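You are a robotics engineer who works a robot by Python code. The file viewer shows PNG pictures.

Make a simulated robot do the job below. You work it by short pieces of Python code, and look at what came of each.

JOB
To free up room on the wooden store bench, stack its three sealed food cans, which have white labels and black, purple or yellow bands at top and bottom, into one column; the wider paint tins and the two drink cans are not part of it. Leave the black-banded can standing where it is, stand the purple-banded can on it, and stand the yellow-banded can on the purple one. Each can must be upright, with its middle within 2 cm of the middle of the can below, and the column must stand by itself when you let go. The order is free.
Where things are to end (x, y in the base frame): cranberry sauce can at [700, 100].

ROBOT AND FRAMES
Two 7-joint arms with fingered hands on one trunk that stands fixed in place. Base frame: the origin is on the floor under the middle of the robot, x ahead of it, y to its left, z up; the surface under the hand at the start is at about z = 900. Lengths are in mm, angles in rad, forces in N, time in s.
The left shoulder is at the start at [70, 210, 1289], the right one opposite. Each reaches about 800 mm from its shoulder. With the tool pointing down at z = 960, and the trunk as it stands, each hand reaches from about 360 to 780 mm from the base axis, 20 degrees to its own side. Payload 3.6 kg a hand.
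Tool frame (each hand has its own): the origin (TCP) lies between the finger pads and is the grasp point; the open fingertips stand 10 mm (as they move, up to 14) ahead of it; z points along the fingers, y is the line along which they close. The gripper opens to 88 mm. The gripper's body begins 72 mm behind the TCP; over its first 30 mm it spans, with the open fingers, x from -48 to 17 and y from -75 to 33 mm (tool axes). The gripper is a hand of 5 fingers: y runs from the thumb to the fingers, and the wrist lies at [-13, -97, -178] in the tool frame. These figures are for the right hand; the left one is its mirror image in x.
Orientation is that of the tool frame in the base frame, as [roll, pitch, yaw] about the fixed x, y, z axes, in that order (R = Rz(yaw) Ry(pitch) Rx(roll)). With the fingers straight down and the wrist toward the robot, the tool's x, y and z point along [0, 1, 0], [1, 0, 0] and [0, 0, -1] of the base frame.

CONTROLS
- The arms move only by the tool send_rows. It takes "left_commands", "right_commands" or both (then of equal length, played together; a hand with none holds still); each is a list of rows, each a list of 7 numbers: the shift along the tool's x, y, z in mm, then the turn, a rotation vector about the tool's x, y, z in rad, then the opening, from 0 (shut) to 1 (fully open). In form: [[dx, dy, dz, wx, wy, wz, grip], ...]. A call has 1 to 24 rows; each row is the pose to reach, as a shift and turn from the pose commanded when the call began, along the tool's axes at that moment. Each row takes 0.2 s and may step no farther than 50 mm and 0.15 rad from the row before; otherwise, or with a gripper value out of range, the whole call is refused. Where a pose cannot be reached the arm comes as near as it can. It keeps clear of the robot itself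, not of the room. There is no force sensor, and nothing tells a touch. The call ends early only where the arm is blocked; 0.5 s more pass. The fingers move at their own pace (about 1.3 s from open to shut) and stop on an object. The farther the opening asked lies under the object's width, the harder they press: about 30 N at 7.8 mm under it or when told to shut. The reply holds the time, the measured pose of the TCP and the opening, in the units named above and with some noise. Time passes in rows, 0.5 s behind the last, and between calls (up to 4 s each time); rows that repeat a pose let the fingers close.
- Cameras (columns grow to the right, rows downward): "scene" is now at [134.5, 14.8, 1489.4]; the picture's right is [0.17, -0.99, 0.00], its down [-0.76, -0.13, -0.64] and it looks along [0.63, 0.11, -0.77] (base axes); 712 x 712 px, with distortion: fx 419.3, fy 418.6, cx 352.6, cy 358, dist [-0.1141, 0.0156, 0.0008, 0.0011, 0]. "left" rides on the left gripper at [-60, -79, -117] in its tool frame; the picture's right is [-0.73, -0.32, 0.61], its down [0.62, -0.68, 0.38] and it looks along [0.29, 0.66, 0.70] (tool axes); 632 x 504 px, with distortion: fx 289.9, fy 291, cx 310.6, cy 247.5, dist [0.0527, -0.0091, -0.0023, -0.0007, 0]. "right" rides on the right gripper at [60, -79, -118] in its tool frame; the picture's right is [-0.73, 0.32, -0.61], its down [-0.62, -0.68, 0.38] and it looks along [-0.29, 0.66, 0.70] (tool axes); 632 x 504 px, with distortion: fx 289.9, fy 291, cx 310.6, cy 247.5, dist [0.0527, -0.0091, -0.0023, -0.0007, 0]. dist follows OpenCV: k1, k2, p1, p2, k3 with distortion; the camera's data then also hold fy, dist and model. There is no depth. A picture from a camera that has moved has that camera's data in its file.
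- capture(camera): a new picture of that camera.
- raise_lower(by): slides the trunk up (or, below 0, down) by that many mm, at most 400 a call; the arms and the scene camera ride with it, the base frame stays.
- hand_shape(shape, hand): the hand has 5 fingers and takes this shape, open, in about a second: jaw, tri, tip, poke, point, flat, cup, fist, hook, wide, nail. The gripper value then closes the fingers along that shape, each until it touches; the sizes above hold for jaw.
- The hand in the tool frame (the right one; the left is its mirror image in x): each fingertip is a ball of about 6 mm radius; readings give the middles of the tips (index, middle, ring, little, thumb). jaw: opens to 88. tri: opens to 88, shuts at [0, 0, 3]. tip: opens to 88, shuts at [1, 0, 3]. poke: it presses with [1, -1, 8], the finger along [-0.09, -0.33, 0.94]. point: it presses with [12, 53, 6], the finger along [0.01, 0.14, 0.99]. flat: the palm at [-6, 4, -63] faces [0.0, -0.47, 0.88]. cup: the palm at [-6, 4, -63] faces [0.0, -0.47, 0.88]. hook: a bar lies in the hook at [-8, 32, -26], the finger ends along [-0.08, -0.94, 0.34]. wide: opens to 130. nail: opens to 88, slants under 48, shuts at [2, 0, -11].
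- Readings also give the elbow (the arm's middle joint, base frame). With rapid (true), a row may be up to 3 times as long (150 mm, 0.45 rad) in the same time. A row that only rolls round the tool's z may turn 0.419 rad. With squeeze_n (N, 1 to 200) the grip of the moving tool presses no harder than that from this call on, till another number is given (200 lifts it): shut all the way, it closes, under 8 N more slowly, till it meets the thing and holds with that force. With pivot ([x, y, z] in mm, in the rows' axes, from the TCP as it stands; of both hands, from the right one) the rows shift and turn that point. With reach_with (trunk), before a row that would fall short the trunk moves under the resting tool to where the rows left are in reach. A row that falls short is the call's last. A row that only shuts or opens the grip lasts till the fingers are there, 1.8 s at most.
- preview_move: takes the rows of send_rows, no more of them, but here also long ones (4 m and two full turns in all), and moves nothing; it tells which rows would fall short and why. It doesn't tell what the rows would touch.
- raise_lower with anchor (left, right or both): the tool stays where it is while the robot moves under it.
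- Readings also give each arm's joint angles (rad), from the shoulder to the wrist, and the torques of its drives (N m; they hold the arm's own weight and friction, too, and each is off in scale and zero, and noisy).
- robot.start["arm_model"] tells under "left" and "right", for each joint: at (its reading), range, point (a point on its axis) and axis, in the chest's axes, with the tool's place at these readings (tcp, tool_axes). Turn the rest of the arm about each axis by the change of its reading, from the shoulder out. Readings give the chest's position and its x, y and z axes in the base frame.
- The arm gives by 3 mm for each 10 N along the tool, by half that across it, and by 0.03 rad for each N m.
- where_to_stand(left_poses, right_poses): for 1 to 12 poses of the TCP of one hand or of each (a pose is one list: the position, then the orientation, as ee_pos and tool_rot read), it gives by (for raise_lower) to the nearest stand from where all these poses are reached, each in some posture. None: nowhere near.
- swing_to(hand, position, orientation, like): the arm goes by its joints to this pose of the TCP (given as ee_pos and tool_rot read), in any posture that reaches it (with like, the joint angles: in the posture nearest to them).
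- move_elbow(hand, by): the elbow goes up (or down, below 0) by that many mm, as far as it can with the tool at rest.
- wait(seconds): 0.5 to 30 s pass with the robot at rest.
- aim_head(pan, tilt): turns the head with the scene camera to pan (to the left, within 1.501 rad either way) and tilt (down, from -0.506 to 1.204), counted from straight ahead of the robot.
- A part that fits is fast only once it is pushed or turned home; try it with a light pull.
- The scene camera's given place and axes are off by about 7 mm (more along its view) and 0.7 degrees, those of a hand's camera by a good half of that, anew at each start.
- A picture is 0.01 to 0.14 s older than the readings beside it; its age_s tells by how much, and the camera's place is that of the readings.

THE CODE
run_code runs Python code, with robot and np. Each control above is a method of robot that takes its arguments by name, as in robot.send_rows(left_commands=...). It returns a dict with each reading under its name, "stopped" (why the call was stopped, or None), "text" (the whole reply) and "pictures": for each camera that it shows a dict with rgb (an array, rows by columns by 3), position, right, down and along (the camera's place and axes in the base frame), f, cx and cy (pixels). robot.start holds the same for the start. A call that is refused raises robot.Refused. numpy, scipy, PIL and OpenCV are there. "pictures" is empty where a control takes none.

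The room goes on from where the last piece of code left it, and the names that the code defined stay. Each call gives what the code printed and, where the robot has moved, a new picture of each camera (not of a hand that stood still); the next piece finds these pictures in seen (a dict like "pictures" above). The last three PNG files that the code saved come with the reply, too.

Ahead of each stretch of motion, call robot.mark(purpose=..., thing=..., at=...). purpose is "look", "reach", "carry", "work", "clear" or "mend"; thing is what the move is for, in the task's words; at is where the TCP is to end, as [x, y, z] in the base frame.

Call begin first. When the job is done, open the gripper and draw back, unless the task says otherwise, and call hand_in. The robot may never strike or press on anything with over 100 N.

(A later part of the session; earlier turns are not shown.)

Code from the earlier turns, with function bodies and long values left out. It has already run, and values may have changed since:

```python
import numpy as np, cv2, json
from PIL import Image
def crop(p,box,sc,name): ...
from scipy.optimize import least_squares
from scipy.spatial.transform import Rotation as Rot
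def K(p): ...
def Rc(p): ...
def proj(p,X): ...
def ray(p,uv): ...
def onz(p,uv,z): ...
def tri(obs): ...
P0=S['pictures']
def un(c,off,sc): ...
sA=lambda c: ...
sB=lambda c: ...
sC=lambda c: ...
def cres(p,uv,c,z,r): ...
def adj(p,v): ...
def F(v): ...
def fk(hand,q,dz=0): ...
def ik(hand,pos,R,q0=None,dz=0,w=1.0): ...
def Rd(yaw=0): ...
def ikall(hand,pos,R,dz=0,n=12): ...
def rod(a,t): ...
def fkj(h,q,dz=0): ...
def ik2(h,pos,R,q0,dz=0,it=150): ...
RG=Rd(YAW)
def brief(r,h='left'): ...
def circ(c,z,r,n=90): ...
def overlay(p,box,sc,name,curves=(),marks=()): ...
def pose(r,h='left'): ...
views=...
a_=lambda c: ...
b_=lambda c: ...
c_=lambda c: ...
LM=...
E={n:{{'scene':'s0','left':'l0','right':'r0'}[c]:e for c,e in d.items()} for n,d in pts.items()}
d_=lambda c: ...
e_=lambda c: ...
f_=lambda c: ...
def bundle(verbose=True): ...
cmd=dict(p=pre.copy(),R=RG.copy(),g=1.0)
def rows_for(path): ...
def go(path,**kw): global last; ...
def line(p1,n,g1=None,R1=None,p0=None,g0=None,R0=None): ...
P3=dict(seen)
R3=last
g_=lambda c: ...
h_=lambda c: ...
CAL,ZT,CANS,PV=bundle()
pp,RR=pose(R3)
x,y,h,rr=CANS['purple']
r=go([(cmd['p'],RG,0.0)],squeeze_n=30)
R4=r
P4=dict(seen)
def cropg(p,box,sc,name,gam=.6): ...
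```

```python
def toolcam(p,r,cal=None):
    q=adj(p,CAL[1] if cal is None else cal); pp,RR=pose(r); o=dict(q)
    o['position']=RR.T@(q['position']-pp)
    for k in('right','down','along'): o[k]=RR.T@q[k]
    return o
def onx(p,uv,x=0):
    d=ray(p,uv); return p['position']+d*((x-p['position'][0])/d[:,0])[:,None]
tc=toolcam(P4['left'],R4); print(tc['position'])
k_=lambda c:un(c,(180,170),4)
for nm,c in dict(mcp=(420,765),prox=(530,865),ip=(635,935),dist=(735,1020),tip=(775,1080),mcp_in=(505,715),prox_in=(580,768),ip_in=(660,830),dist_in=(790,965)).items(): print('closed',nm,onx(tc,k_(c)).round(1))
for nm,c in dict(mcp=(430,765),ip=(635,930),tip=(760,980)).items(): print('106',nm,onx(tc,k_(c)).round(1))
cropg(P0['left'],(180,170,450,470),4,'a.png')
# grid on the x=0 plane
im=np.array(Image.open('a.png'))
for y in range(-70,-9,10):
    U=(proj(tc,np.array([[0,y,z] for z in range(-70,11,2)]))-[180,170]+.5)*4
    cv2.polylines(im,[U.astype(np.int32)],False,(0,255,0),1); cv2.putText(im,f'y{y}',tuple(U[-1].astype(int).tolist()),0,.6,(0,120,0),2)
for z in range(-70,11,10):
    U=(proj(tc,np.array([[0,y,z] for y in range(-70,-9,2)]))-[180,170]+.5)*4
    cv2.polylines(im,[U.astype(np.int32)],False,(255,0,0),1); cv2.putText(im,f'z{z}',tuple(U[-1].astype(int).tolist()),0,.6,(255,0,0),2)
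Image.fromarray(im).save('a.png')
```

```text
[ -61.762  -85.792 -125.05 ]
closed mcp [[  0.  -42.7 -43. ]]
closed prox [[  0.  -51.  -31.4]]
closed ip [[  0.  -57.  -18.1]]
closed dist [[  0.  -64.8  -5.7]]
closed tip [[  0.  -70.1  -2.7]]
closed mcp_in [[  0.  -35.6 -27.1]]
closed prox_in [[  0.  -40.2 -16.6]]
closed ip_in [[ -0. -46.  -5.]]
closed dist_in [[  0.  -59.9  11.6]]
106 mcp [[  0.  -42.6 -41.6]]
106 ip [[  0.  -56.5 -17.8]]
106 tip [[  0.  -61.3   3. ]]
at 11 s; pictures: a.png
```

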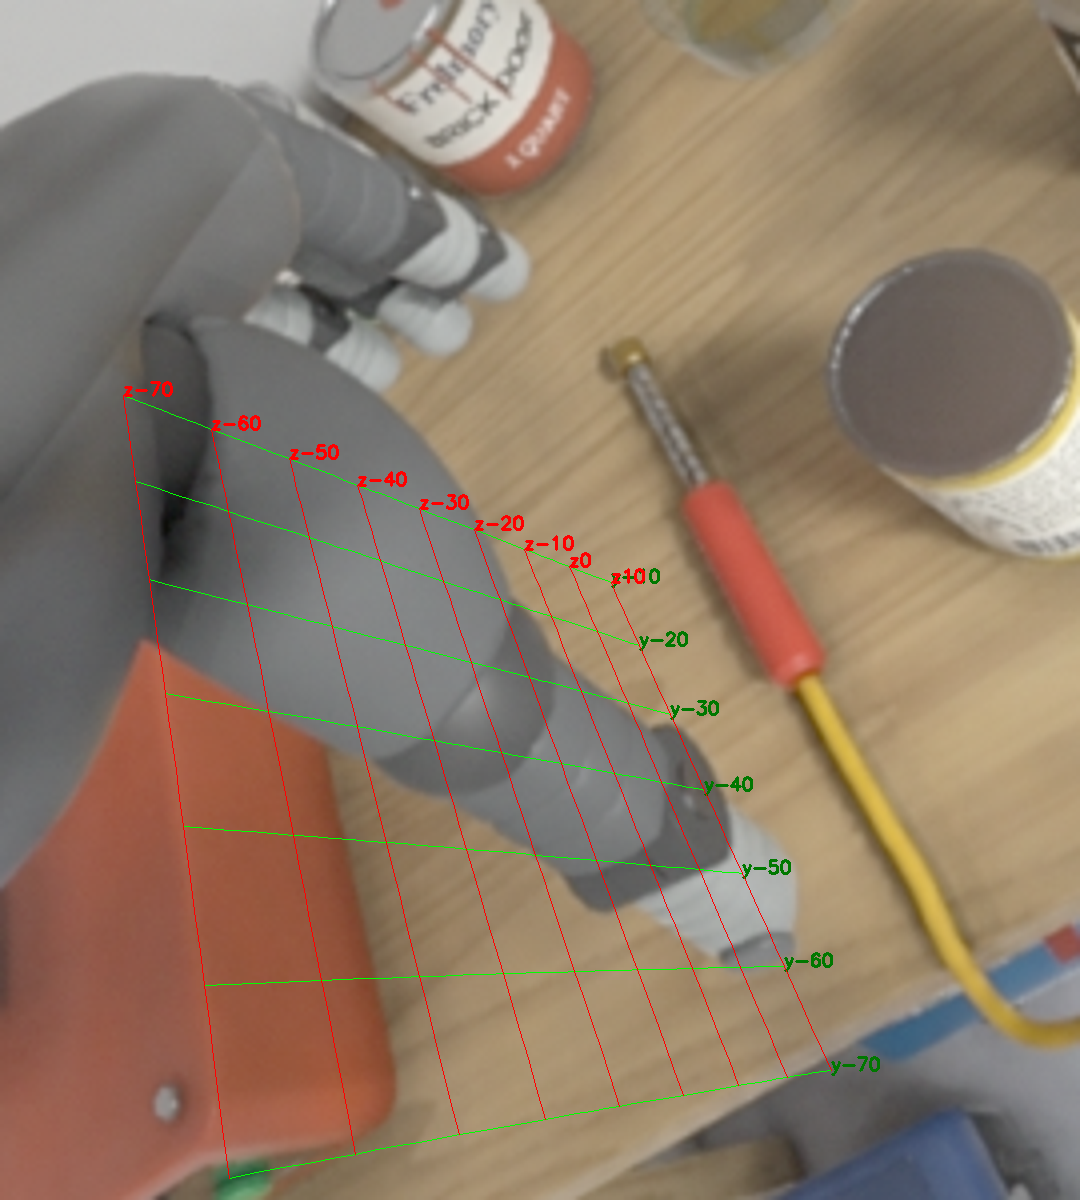

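```python
robot.mark(purpose="carry",thing="purple-banded can",at=[698,95,1083])
r=go(line(cmd['p']+[0,0,15],3)); R5=r
```

```text
None t 12.4 [592.0, 4.8, 987.6] [3.139, 0.003, 1.069] w 63.8 
 q [1.529, 0.379, -1.899, 1.492, 1.016, -0.747, 0.935] 
 tq [19.47, -0.68, 9.47, -0.82, -0.37, 0.49, 0.0] 
 tips [[-6.6, 33.3, 4.6], [10.2, 34.5, 5.3], [22.7, 32.2, -0.8], [36.2, 36.1, -11.1], [-0.9, -45.4, 1.4]] elbow [364.7, 299.7, 1265.8] chest [4.6, -0.9, 1288.8]
 cmd [591.1   4.7 991. ] err [ 0.9  0.1 -3.4]
at 12 s; pictures: scene, left
```

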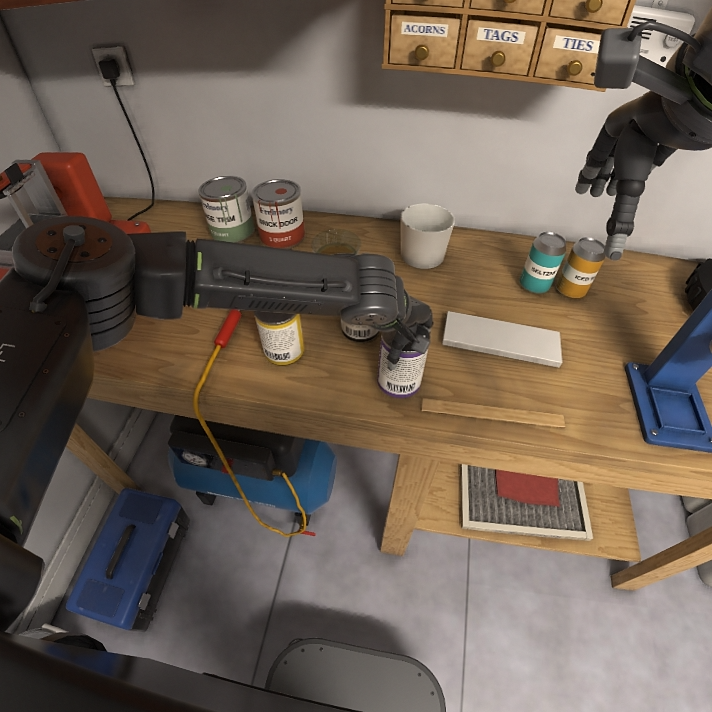

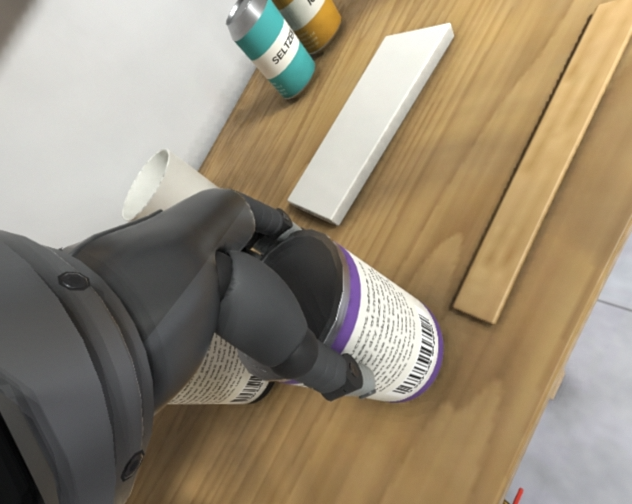

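```python
P5=dict(seen)
cropg(P5['left'],(210,180,460,430),4,'a.png',.7)
cropg(P5['scene'],(350,280,460,405),8,'b.png',.7)
pr=robot.capture(camera='right'); print(pr.keys()); P5['right']=pr['pictures']['right']
cropg(P5['right'],(0,120,200,300),5,'c.png',.7)
```

```text
dict_keys(['stopped', 'text', 'taken', 'pictures'])
at 12 s; pictures: a.png, b.png, c.png
```

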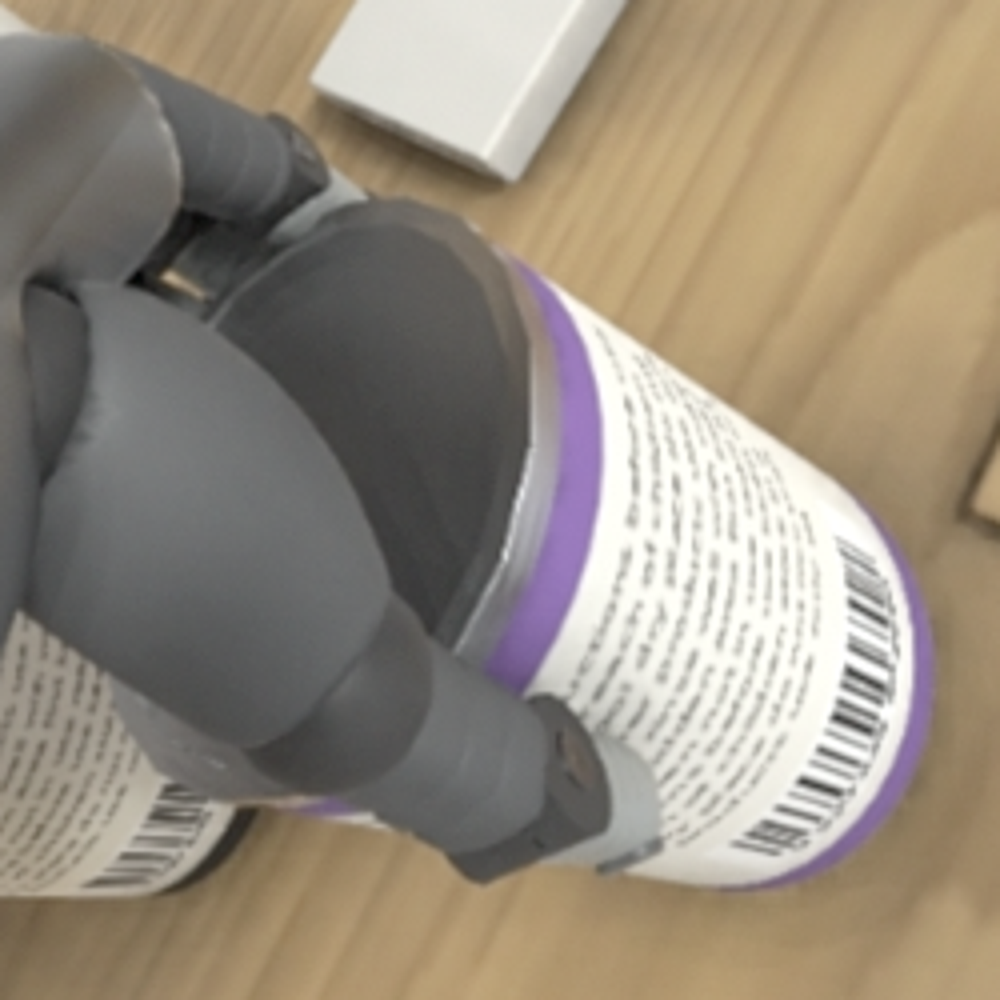

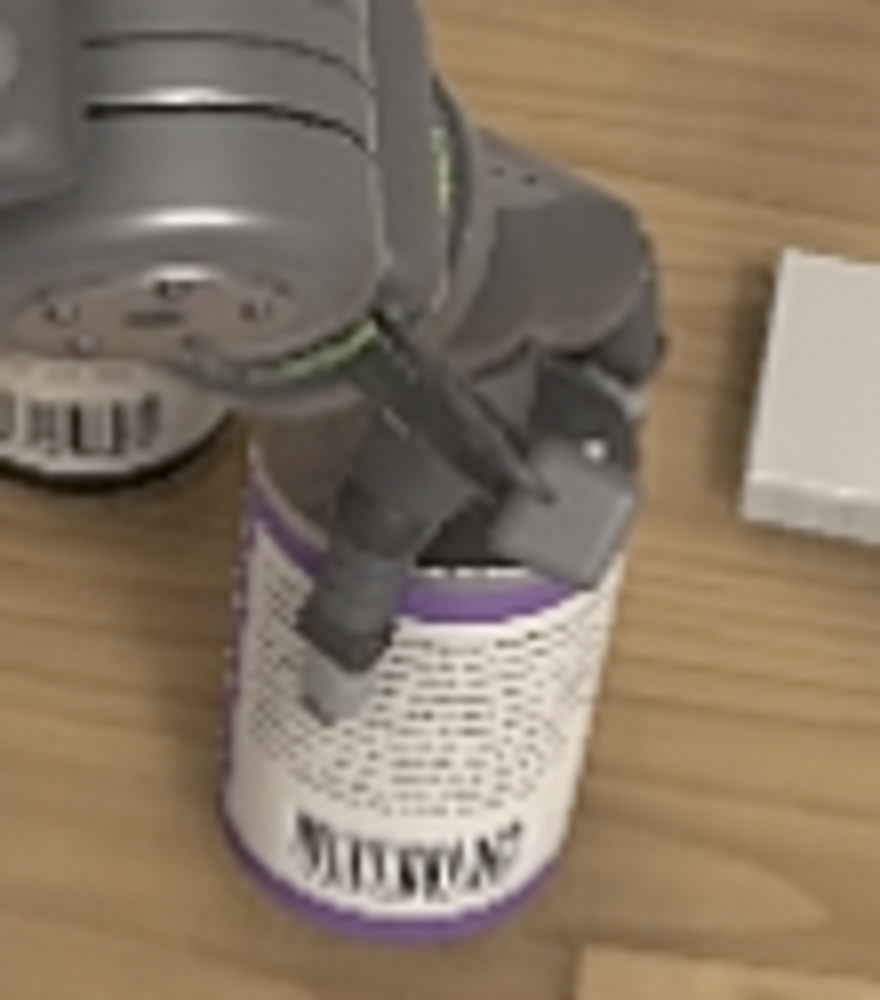

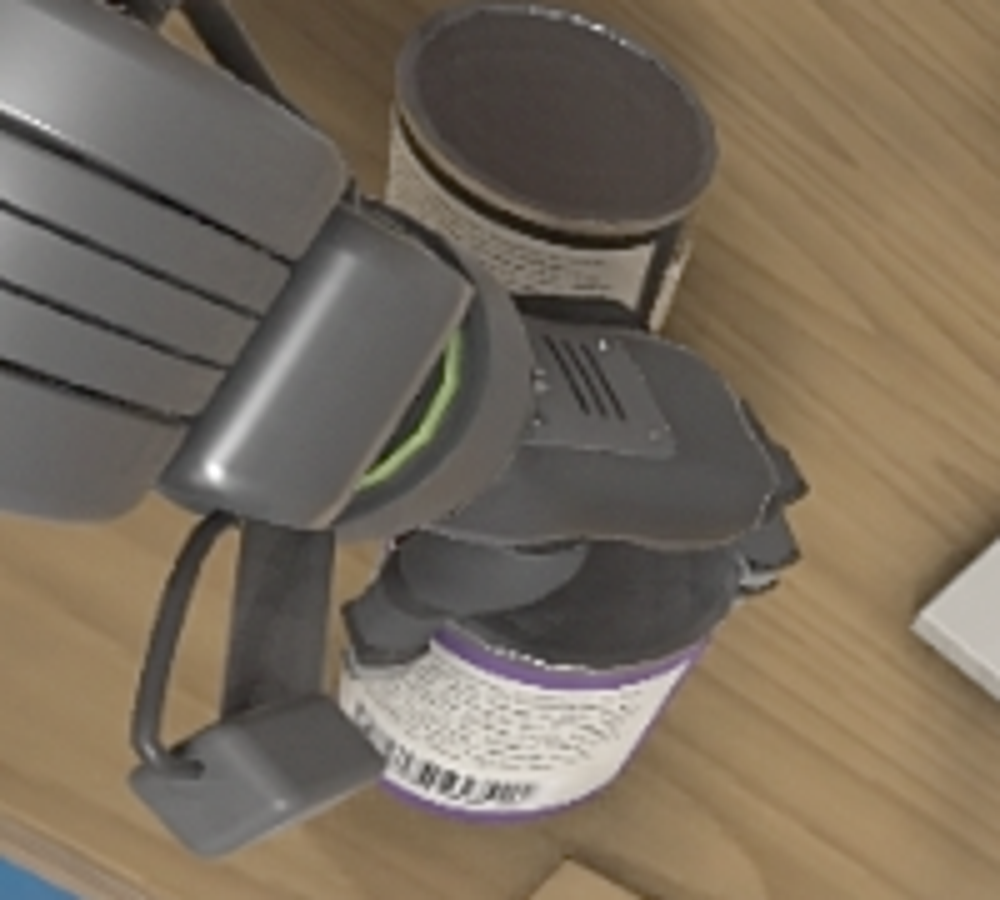

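```python
HC,RC=107.0,38.1
def axis_of(v): a=np.array([v[3],v[4],1.]); return a/np.linalg.norm(a)
def ring(c,a,r,n=90):
    u=np.cross(a,[0,1,0]);u/=np.linalg.norm(u);w=np.cross(a,u);t=np.linspace(0,2*np.pi,n)
    return c+r*(np.outer(np.cos(t),u)+np.outer(np.sin(t),w))
def ringres(p,uv,c,a,r):
    U=proj(p,ring(c,a,r,241)); out=[]
    for u in np.atleast_2d(uv):
        i=np.argmin(np.linalg.norm(U[:-1]-u,axis=1)); t=U[(i+1)%240]-U[(i-1)%240]; t/=np.linalg.norm(t)
        out.append(t[0]*(u-U[i])[1]-t[1]*(u-U[i])[0])
    return np.array(out)
def sideres(p,uv,c,a,r):
    d=ray(p,uv); n=np.cross(d,a); n/=np.linalg.norm(n,axis=1,keepdims=True)
    return (np.abs(n@(c-p['position']))-r)*p['f']/np.linalg.norm(c-p['position'])
def fitcan(obs,v0,h=None,r=None):
    h=h or HC; r=r or RC
    def f(v):
        a=axis_of(v); top=v[:3]; o=[]
        for p,e in obs:
            if 'top' in e:o+=list(ringres(p,e['top'],top,a,r))
            if 'bot' in e:o+=list(ringres(p,e['bot'],top-h*a,a,r-.5))
            if 'side' in e:o+=list(sideres(p,e['side'],top-h/2*a,a,r-.5))
        return np.array(o)
    s=least_squares(f,v0,x_scale=[1,1,1,.01,.01],diff_step=None); a=axis_of(s.x)
    print('top',s.x[:3].round(1),'bottom',(s.x[:3]-h*a).round(1),'axis',a.round(3),'tilt deg',np.degrees(np.arccos(a[2])).round(1),'rms',np.sqrt(np.mean(s.fun**2)).round(2))
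    return s.x[:3],a
u1=lambda c:un(c,(210,180),4);u2=lambda c:un(c,(350,280),8);u3=lambda c:un(c,(0,120),5)
oL=(adj(P5['left'],CAL[1]),dict(top=u1([(215,305),(270,248),(335,210),(400,197),(460,218),(510,268),(540,340),(548,440),(528,540),(490,625),(125,725),(165,778),(220,798)]),bot=u1([(880,530),(915,590),(935,670),(925,750),(885,825),(820,872),(750,890)]),side=u1([(560,290),(700,392),(840,492),(350,826),(660,882)])))
oS=(adj(P5['scene'],CAL[0]),dict(bot=u2([(222,840),(260,895),(330,932),(410,943),(490,925),(550,880)]),top=u2([(250,450),(270,500),(310,540),(430,582),(500,582)]),side=u2([(243,520),(232,650),(220,780),(620,580),(597,700),(573,820)])))
oR=(adj(P5['right'],CAL[2]),dict(top=u3([(450,628),(510,657),(580,673),(650,664),(710,628),(738,585)]),bot=u3([(385,788),(430,812),(490,823),(550,815),(595,793)]),side=u3([(700,660),(660,718),(625,765)])))
v0=[590,10,1008,.1,-.05]
for o in ([oL],[oS],[oR],[oS,oR],[oL,oS,oR]): top,ax=fitcan(o,v0)
pp,RR=pose(R5); print('tool: top',RR.T@(top-pp),'axis',RR.T@ax)
T=np.array(R5['left_fingertips'])@RR.T+pp
for t in T: d=t-top; print('below top',(-d@ax).round(1),'radial',np.linalg.norm(d-(d@ax)*ax).round(1))
print('lowest', (top-HC*ax)[2]-RC*np.sqrt(1-ax[2]**2))
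```

```text
top [ 592.5   11.5 1008.5] bottom [582.1  13.  902. ] axis [ 0.097 -0.014  0.995] tilt deg 5.6 rms 0.71
top [ 587.3   11.3 1013.3] bottom [578.6  11.5 906.6] axis [ 0.082 -0.002  0.997] tilt deg 4.7 rms 0.23
top [ 594.4   11.7 1002. ] bottom [583.5  11.9 895.6] axis [ 0.102 -0.002  0.995] tilt deg 5.8 rms 0.32
top [ 592.7   11.3 1006.6] bottom [582.4  11.4 900.1] axis [ 0.096 -0.001  0.995] tilt deg 5.5 rms 0.3
top [ 592.4   11.5 1008.5] bottom [582.   12.6 902. ] axis [ 0.097 -0.01   0.995] tilt deg 5.6 rms 0.67
tool: top [  5.996  -2.831 -20.884] axis [ 0.035  0.093 -0.995]
below top 22.4 radial 40.1
below top 22.5 radial 39.9
below top 16.2 radial 40.6
below top 5.1 radial 50.0
below top 26.4 radial 40.8
lowest 898.2500690936976
at 12 s; pictures: none, as the robot has not moved
```

```python
def upright(ax):
    w=np.cross(ax,[0,0,1.]); s=np.linalg.norm(w); return Rot.from_rotvec(w/s*np.arcsin(s)).as_matrix()
Rh=upright(ax)@cmd['R']
r=go(line(cmd['p']+[0,0,30],4,R1=Rh)); R6=r
```

```text
None t 13.7 [591.6, 4.9, 1020.8] [3.053, -0.039, 1.073] w 62.8 
 q [1.573, 0.422, -1.885, 1.611, 0.871, -0.789, 1.054] 
 tq [19.05, 0.02, 9.83, -0.78, -0.69, 0.47, 0.0] 
 tips [[-6.6, 33.3, 4.6], [10.1, 34.7, 5.0], [23.7, 31.9, 1.3], [36.9, 31.9, -10.2], [1.4, -43.7, 2.0]] elbow [361.8, 313.2, 1285.2] chest [4.3, -1.0, 1289.9]
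 cmd [ 591.1    4.7 1021. ] err [ 0.5  0.2 -0.2]
at 14 s; pictures: scene, left
```

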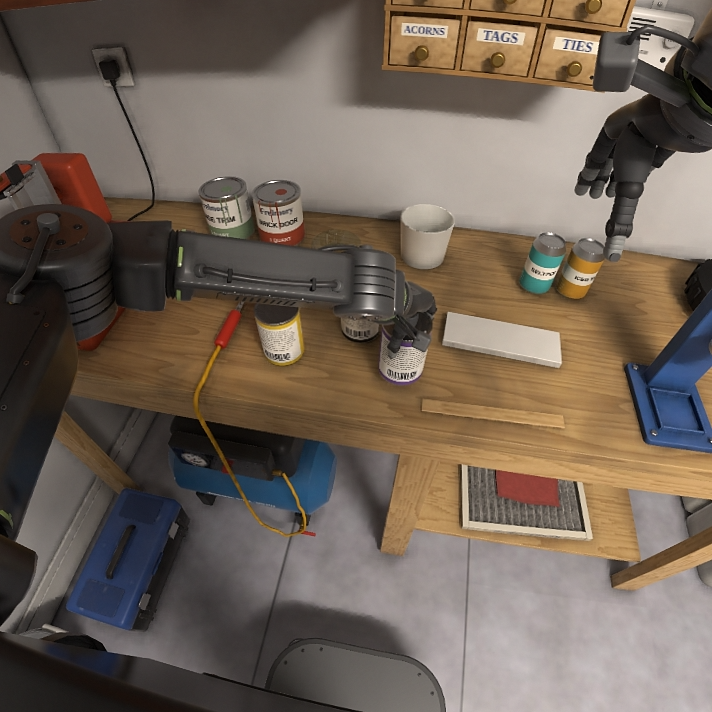

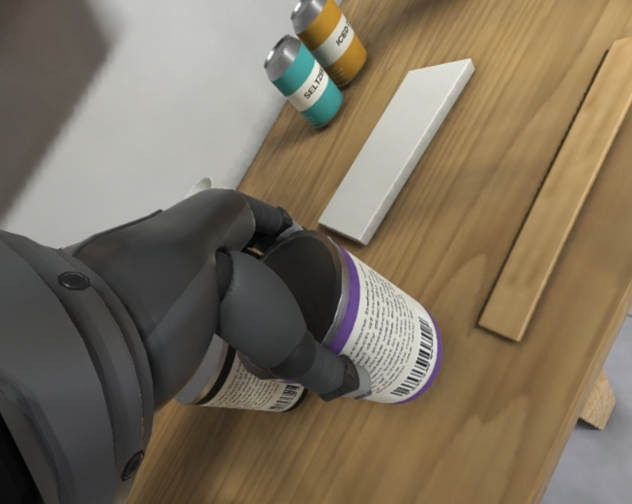

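```python
P6=dict(seen)
cropg(P6['left'],(210,180,460,430),4,'a.png',.7)
pp5,RR5=pose(R5); TOPt=RR5.T@(top-pp5); AXt=RR5.T@ax
pp,RR=pose(R6); t6=pp+RR@TOPt; a6=RR@AXt; print(t6,a6)
overlay(adj(P6['left'],CAL[1]),(210,180,460,430),4,'b.png',[ring(t6,a6,RC),ring(t6-HC*a6,a6,RC-.5)])
overlay(adj(P6['scene'],CAL[0]),(350,280,460,405),8,'c.png',[ring(t6,a6,RC),ring(t6-HC*a6,a6,RC-.5)])
```

```text
[ 589.977   11.689 1041.57 ] [ 0.002 -0.006  1.   ]
at 14 s; pictures: a.png, b.png, c.png
```

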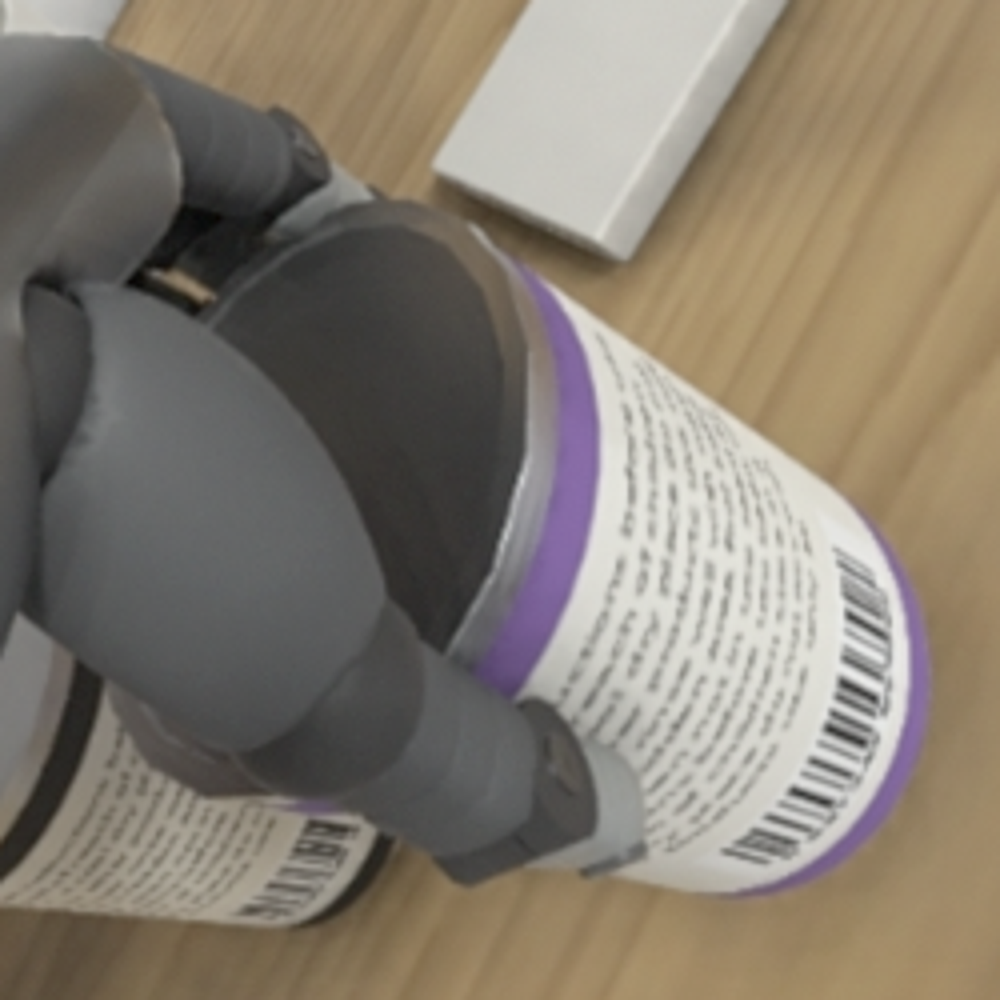

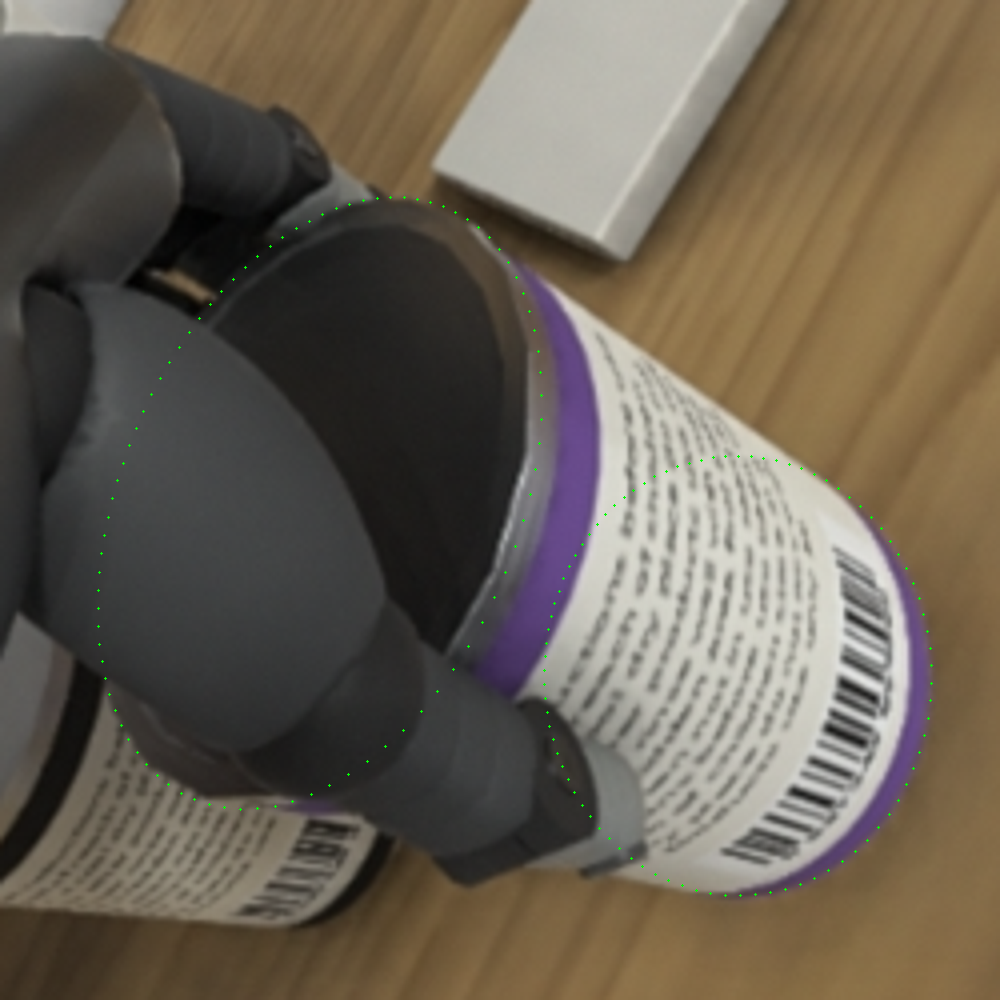

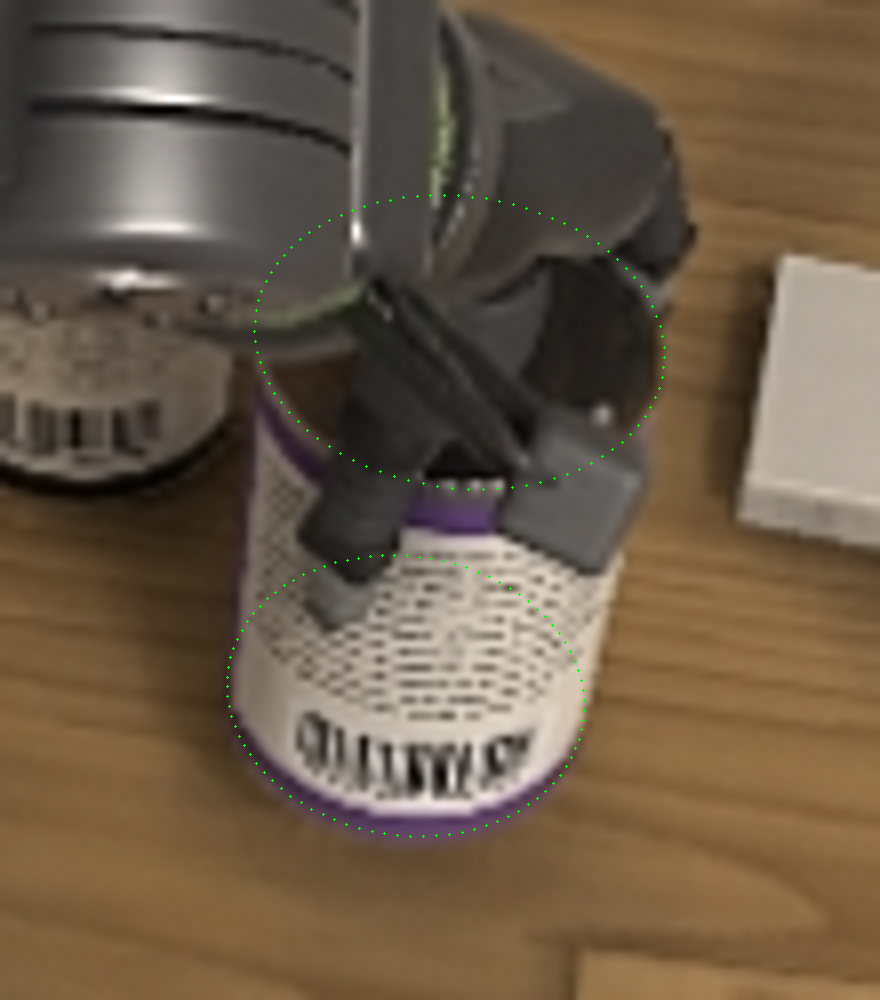

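```python
def bez(ctrl,n,g1=None,R1=None,gs=(0,1)):
    from math import comb
    C=np.array([cmd['p']]+[np.array(c,float) for c in ctrl]); m=len(C)-1
    t=np.linspace(0,1,400); B=sum(comb(m,i)*np.outer(t**i*(1-t)**(m-i),C[i]) for i in range(m+1))
    L=np.r_[0,np.cumsum(np.linalg.norm(np.diff(B,axis=0),axis=1))]
    g0=cmd['g'];R0=cmd['R'];g1=g0 if g1 is None else g1;R1=R0 if R1 is None else R1
    w=Rot.from_matrix(R1@R0.T).as_rotvec();o=[]
    for k in range(1,n+1):
        s=k/n; s=.3*s+.7*(3*s*s-2*s**3)
        p=np.array([np.interp(s*L[-1],L,B[:,j]) for j in range(3)])
        o.append((p,Rot.from_rotvec(w*s).as_matrix()@R0,g0+(g1-g0)*float(np.clip((s-gs[0])/(gs[1]-gs[0]),0,1))))
    return o
off=t6-HC*a6-pp
hov=np.array([700.5,99.7,1002.5+14])-off
c0=cmd['p'].copy()
path=bez([[c0[0],c0[1],1125],[650,50,1140],[hov[0],hov[1],1128],hov],11)
for p,_,_ in path: b=p+off; print(p.round(),'bottom z',b[2].round(),'dist',np.hypot(b[0]-700.5,b[1]-99.7).round())
print(robot.preview_move(left_commands=rows_for(path+[(hov-[0,0,17],cmd['R'],0)]))['text'])
```

```text
[ 591.    5. 1030.] bottom z 944.0 dist 141.0
[ 593.    6. 1046.] bottom z 960.0 dist 140.0
[ 596.    9. 1066.] bottom z 979.0 dist 135.0
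[ 604.   15. 1087.] bottom z 1001.0 dist 125.0
[ 618.   26. 1106.] bottom z 1020.0 dist 107.0
[ 636.   40. 1119.] bottom z 1033.0 dist 85.0
[ 656.   55. 1125.] bottom z 1039.0 dist 59.0
[ 674.   70. 1125.] bottom z 1039.0 dist 36.0
[ 690.   82. 1120.] bottom z 1034.0 dist 16.0
[ 700.   90. 1111.] bottom z 1025.0 dist 3.0
[ 702.   92. 1103.] bottom z 1016.0 dist 0.0
every row is in reach
left fingertips at the last pose, as now bent (base frame): [[729.0, 71.0, 1084.0], [738.0, 84.0, 1084.0], [742.0, 98.0, 1088.0], [746.0, 109.0, 1100.0], [665.0, 114.0, 1080.0]]
at 14 s; pictures: scene
```

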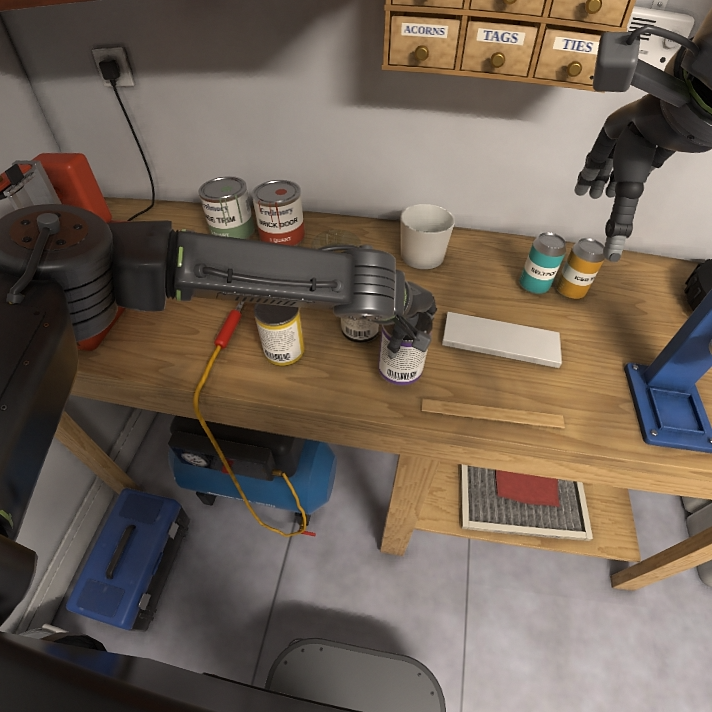

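```python
robot.mark(purpose="carry",thing="purple-banded can",at=(hov-[0,0,15]).round().tolist())
r=go(path); R7=r
P7={c:robot.capture(camera=c)['pictures'][c] for c in ('scene','left','right')}
pp,RR=pose(R7); t7=pp+RR@TOPt; a7=RR@AXt; print(t7,a7)
cropg(P7['left'],(230,190,510,470),4,'a.png',.7)
cropg(P7['scene'],(310,215,415,355),7,'b.png',.7)
cropg(P7['right'],(10,20,190,220),5,'c.png',.7)
```

```text
None t 16.4 [703.1, 92.5, 1102.5] [3.052, -0.037, 1.07] w 63.1 
 q [1.637, 0.435, -1.761, 1.134, 1.466, -0.735, 0.284] 
 tq [20.87, -0.06, 8.44, -1.3, -0.21, 0.92, 0.0] 
 tips [[-5.2, 32.6, 4.0], [8.9, 34.1, 4.8], [23.1, 31.5, 1.1], [36.1, 29.7, -10.8], [0.4, -45.1, 2.3]] elbow [360.4, 312.2, 1305.2] chest [4.3, -1.6, 1292.4]
 cmd [ 702.3   92.3 1102.7] err [ 0.8  0.2 -0.2]
[ 701.499   99.341 1123.255] [ 0.002 -0.004  1.   ]
at 16 s; pictures: scene, left, a.png, b.png, c.png
```

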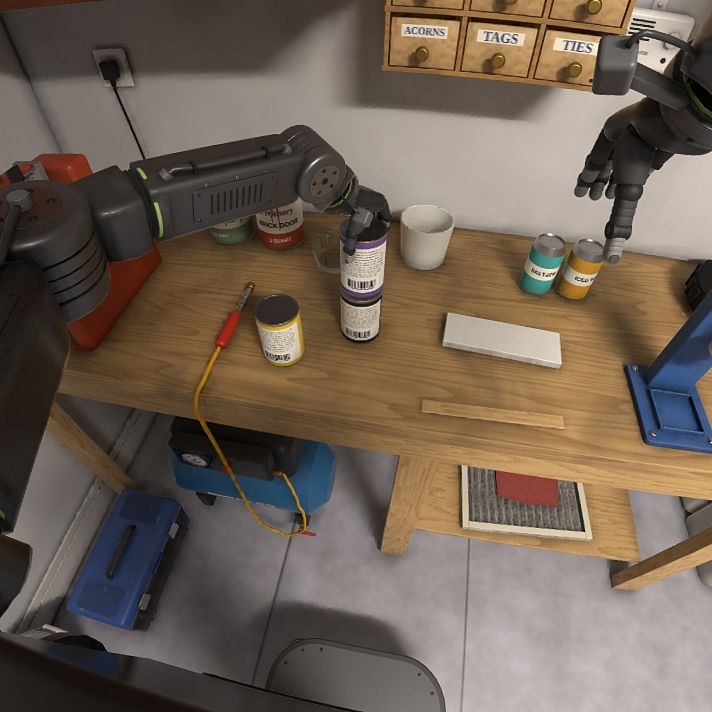

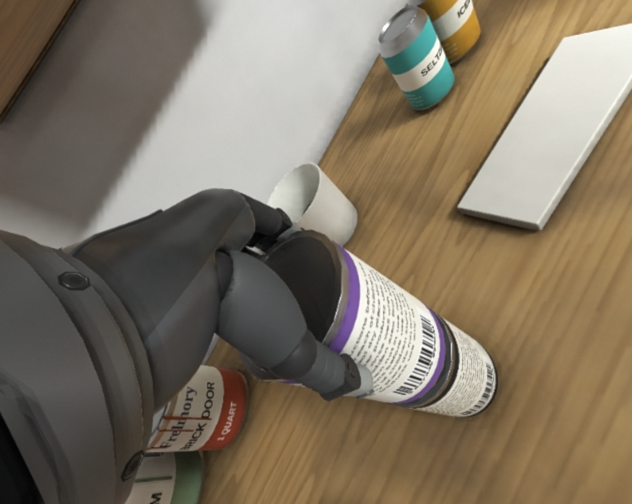

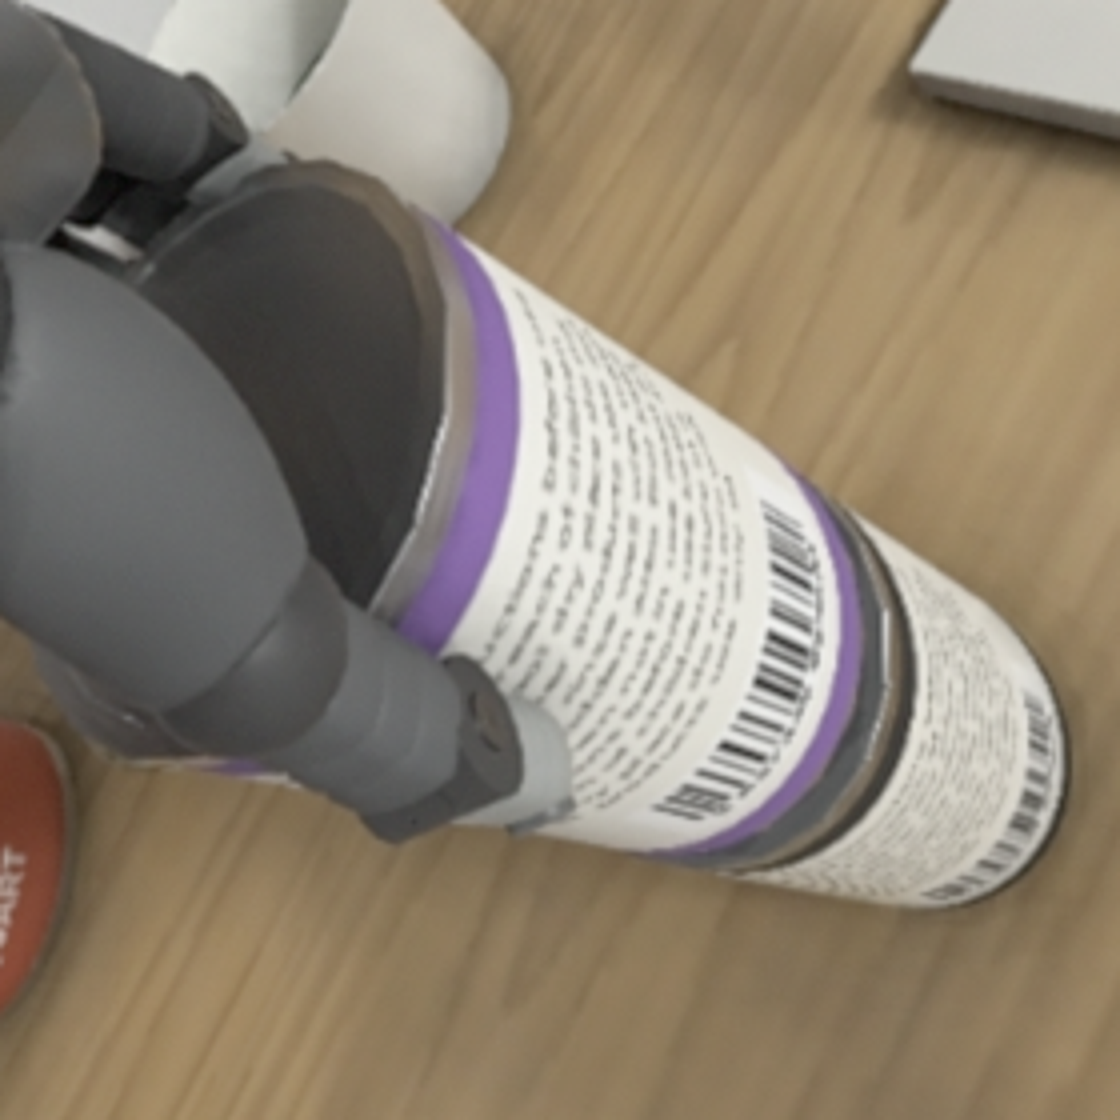

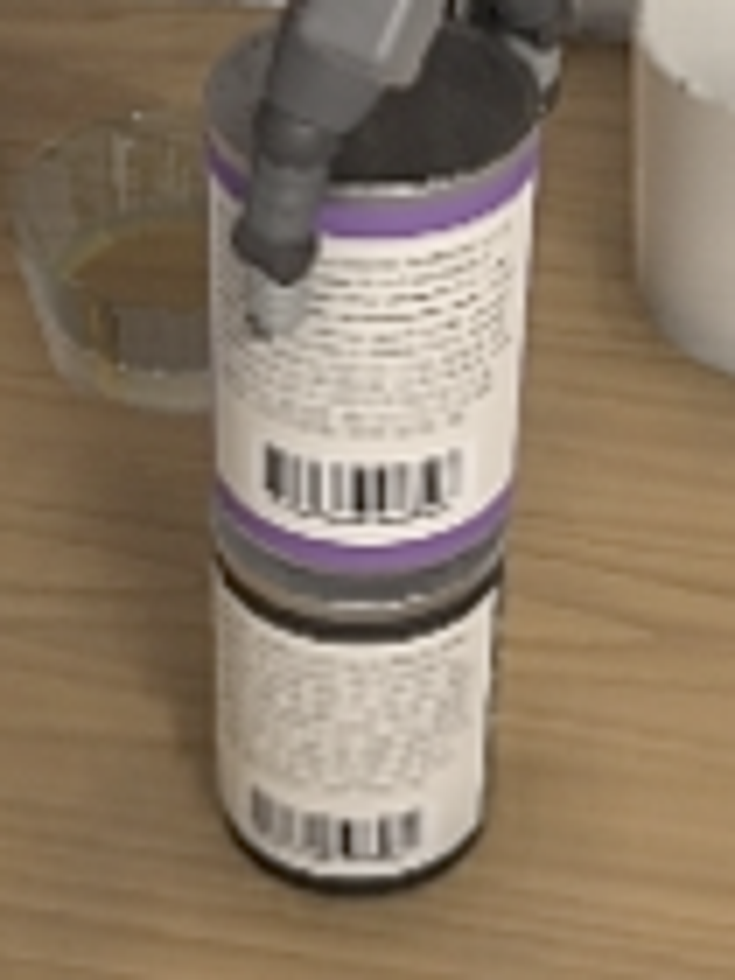

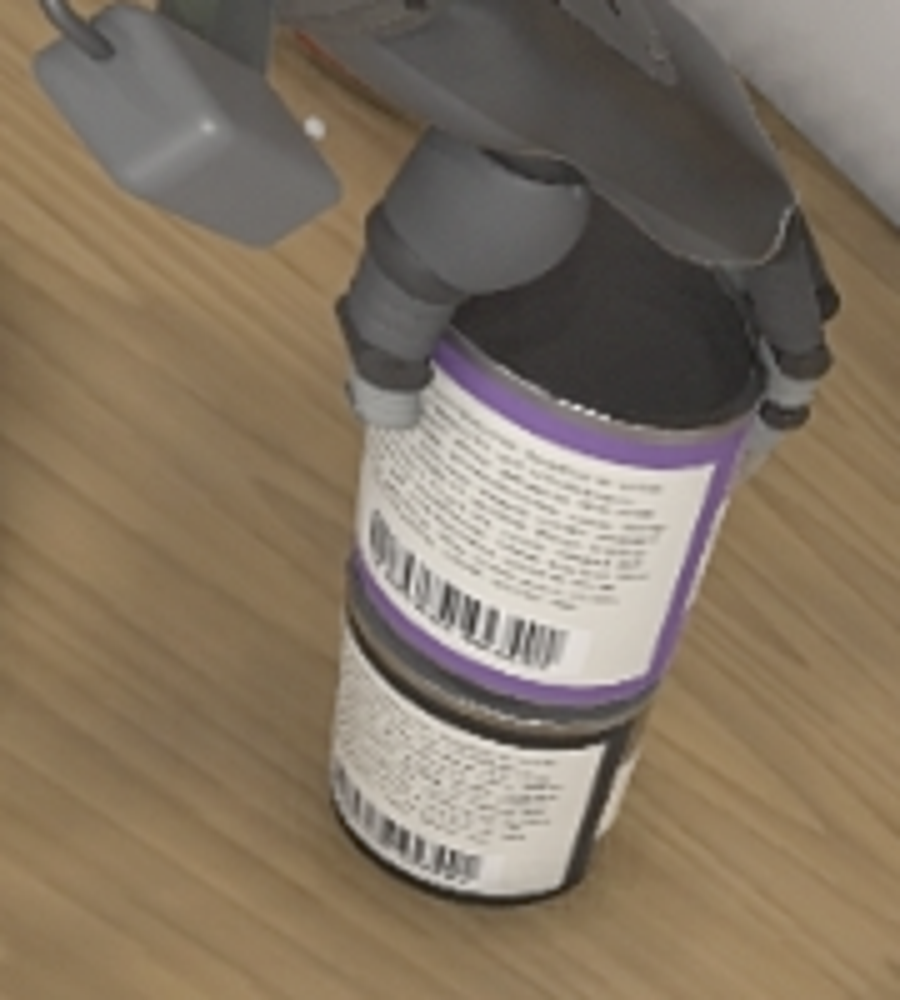

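```python
u1=lambda c:un(c,(230,190),4);u2=lambda c:un(c,(310,215),7);u3=lambda c:un(c,(10,20),5)
cL,cS,cR=adj(P7['left'],CAL[1]),adj(P7['scene'],CAL[0]),adj(P7['right'],CAL[2])
pur=[(cL,dict(top=u1([(135,268),(190,212),(255,172),(318,158),(378,180),(428,230),(456,300),(464,400),(445,500),(410,585),(40,680),(80,735),(135,758)]),bot=u1([(810,490),(845,550),(862,630),(850,715),(812,790),(750,838),(690,856)]),side=u1([(480,250),(620,352),(770,457),(270,786),(600,843)]))),
(cS,dict(top=u2([(205,105),(220,62),(255,35),(500,45),(535,85),(540,120),(505,165),(440,190),(370,196),(225,155)]),bot=u2([(218,510),(255,548),(310,569),(370,573),(440,560),(495,525)]),side=u2([(206,200),(210,350),(213,480),(537,190),(526,340),(515,470)]))),
(cR,dict(top=u3([(450,335),(510,380),(580,414),(660,433),(720,428),(755,400)]),bot=u3([(358,575),(400,630),(460,675),(530,703),(590,710),(640,693)]),side=u3([(365,440),(357,530),(735,480),(700,580),(668,665)])))]
blk=[(cL,dict(top=u1([(850,520),(885,590),(898,670),(885,750),(840,815),(775,858)]),bot=u1([(1035,650),(1065,715),(1070,790),(1045,855),(995,898),(945,910)]),side=u1([(880,533),(1000,617),(770,884),(880,903)]))),
(cS,dict(top=u2([(222,555),(265,593),(320,610),(380,612),(440,598),(490,565)]),bot=u2([(225,835),(265,872),(320,892),(375,894),(430,879),(475,845)]),side=u2([(214,620),(217,780),(503,620),(491,780)]))),
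(cR,dict(top=u3([(352,610),(400,665),(460,705),(530,728),(590,731),(635,712)]),bot=u3([(335,815),(375,860),(430,892),(490,907),(550,900)]),side=u3([(343,650),(332,750),(635,760),(600,845)])))]
for o in ([pur[0]],[pur[1]],[pur[2]],pur): tp,ap=fitcan(o,[701,99,1123,.001,.001])
for o in ([blk[0]],[blk[1]],[blk[2]],blk): tb,ab=fitcan(o,[701,99,1002,.001,.001],h=106.5,r=38.3)
print('gap',tp-HC*ap-tb)
overlay(cL,(230,190,510,470),4,'a.png',[ring(tp,ap,RC),ring(tp-HC*ap,ap,RC-.5),ring(tb,ab,38.3),ring(tb-106.5*ab,ab,37.8)])
```

```text
top [ 701.9   99.  1121.6] bottom [ 700.6   99.1 1014.7] axis [ 0.013 -0.001  1.   ] tilt deg 0.8 rms 0.81
top [ 706.8  100.  1116.5] bottom [ 703.5   99.8 1009.5] axis [0.03  0.002 1.   ] tilt deg 1.8 rms 0.26
top [ 707.   102.4 1115.2] bottom [ 703.3  100.  1008.3] axis [0.035 0.022 0.999] tilt deg 2.4 rms 0.36
top [ 702.1   99.1 1121.3] bottom [ 700.5   99.  1014.4] axis [0.014 0.001 1.   ] tilt deg 0.8 rms 0.71
top [701.3  99.7 997.8] bottom [700.7 100.  891.3] axis [ 0.006 -0.003  1.   ] tilt deg 0.4 rms 0.33
top [ 700.2  100.  1002.1] bottom [701.8 100.2 895.6] axis [-0.015 -0.002  1.   ] tilt deg 0.9 rms 0.18
top [703.8 101.5 996.4] bottom [703.1 101.9 889.9] axis [ 0.007 -0.004  1.   ] tilt deg 0.4 rms 0.34
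top [ 699.8   99.4 1002.9] bottom [699.8  99.9 896.4] axis [-0.001 -0.004  1.   ] tilt deg 0.2 rms 0.4
gap [ 0.787 -0.454 11.505]
at 16 s; pictures: a.png
```

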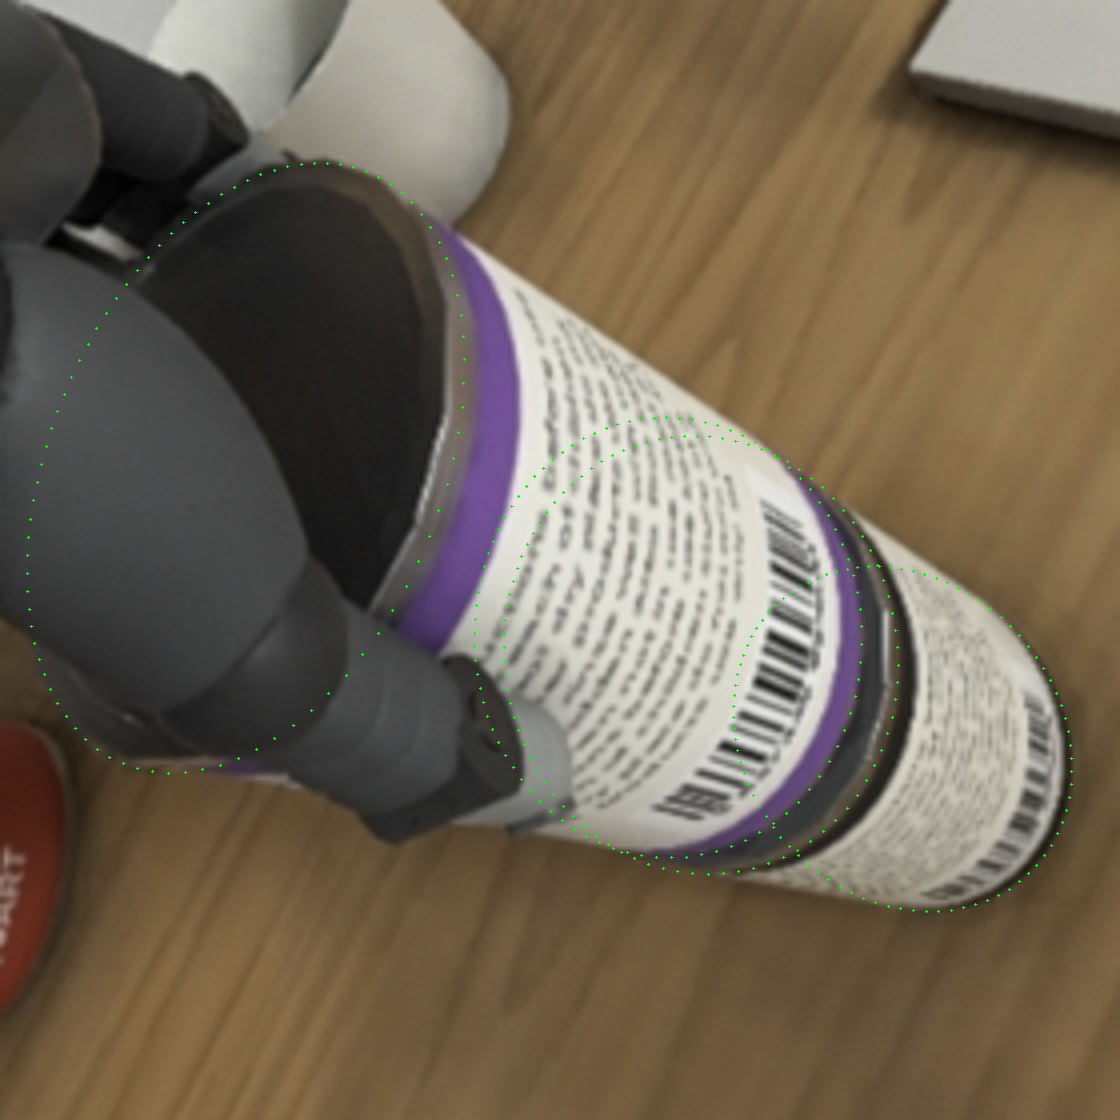

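```python
Rc_=upright(ap); pp,RR=pose(R7); bot=tp-HC*ap
tgt=cmd['p']+(np.array([tb[0],tb[1],tb[2]-2.0])+Rc_@(pp-bot)-pp); print(tgt)
r=go(line(tgt,4,R1=Rc_@cmd['R'])); R8=r
P8={c:robot.capture(camera=c)['pictures'][c] for c in ('scene','left','right')}
cropg(P8['left'],(230,190,510,470),4,'a.png',.7)
cropg(P8['scene'],(310,215,415,355),7,'b.png',.7)
cropg(P8['right'],(10,20,190,220),5,'c.png',.7)
```

```text
[ 700.262   92.629 1089.243]
None t 17.7 [701.4, 92.9, 1094.3] [3.04, -0.044, 1.071] w 63.1 
 q [1.621, 0.443, -1.77, 1.152, 1.426, -0.707, 0.314] 
 tq [13.46, -1.45, 3.88, -0.72, 0.13, -0.03, -0.03] 
 tips [[-5.2, 32.6, 4.0], [8.9, 34.1, 4.8], [23.1, 31.5, 1.1], [36.1, 29.7, -10.8], [-0.3, -43.7, 2.4]] elbow [357.8, 315.3, 1298.8] chest [3.8, -1.1, 1292.7]
 cmd [ 700.3   92.6 1089.2] err [1.1 0.3 5.1]
at 18 s; pictures: scene, left, a.png, b.png, c.png
```

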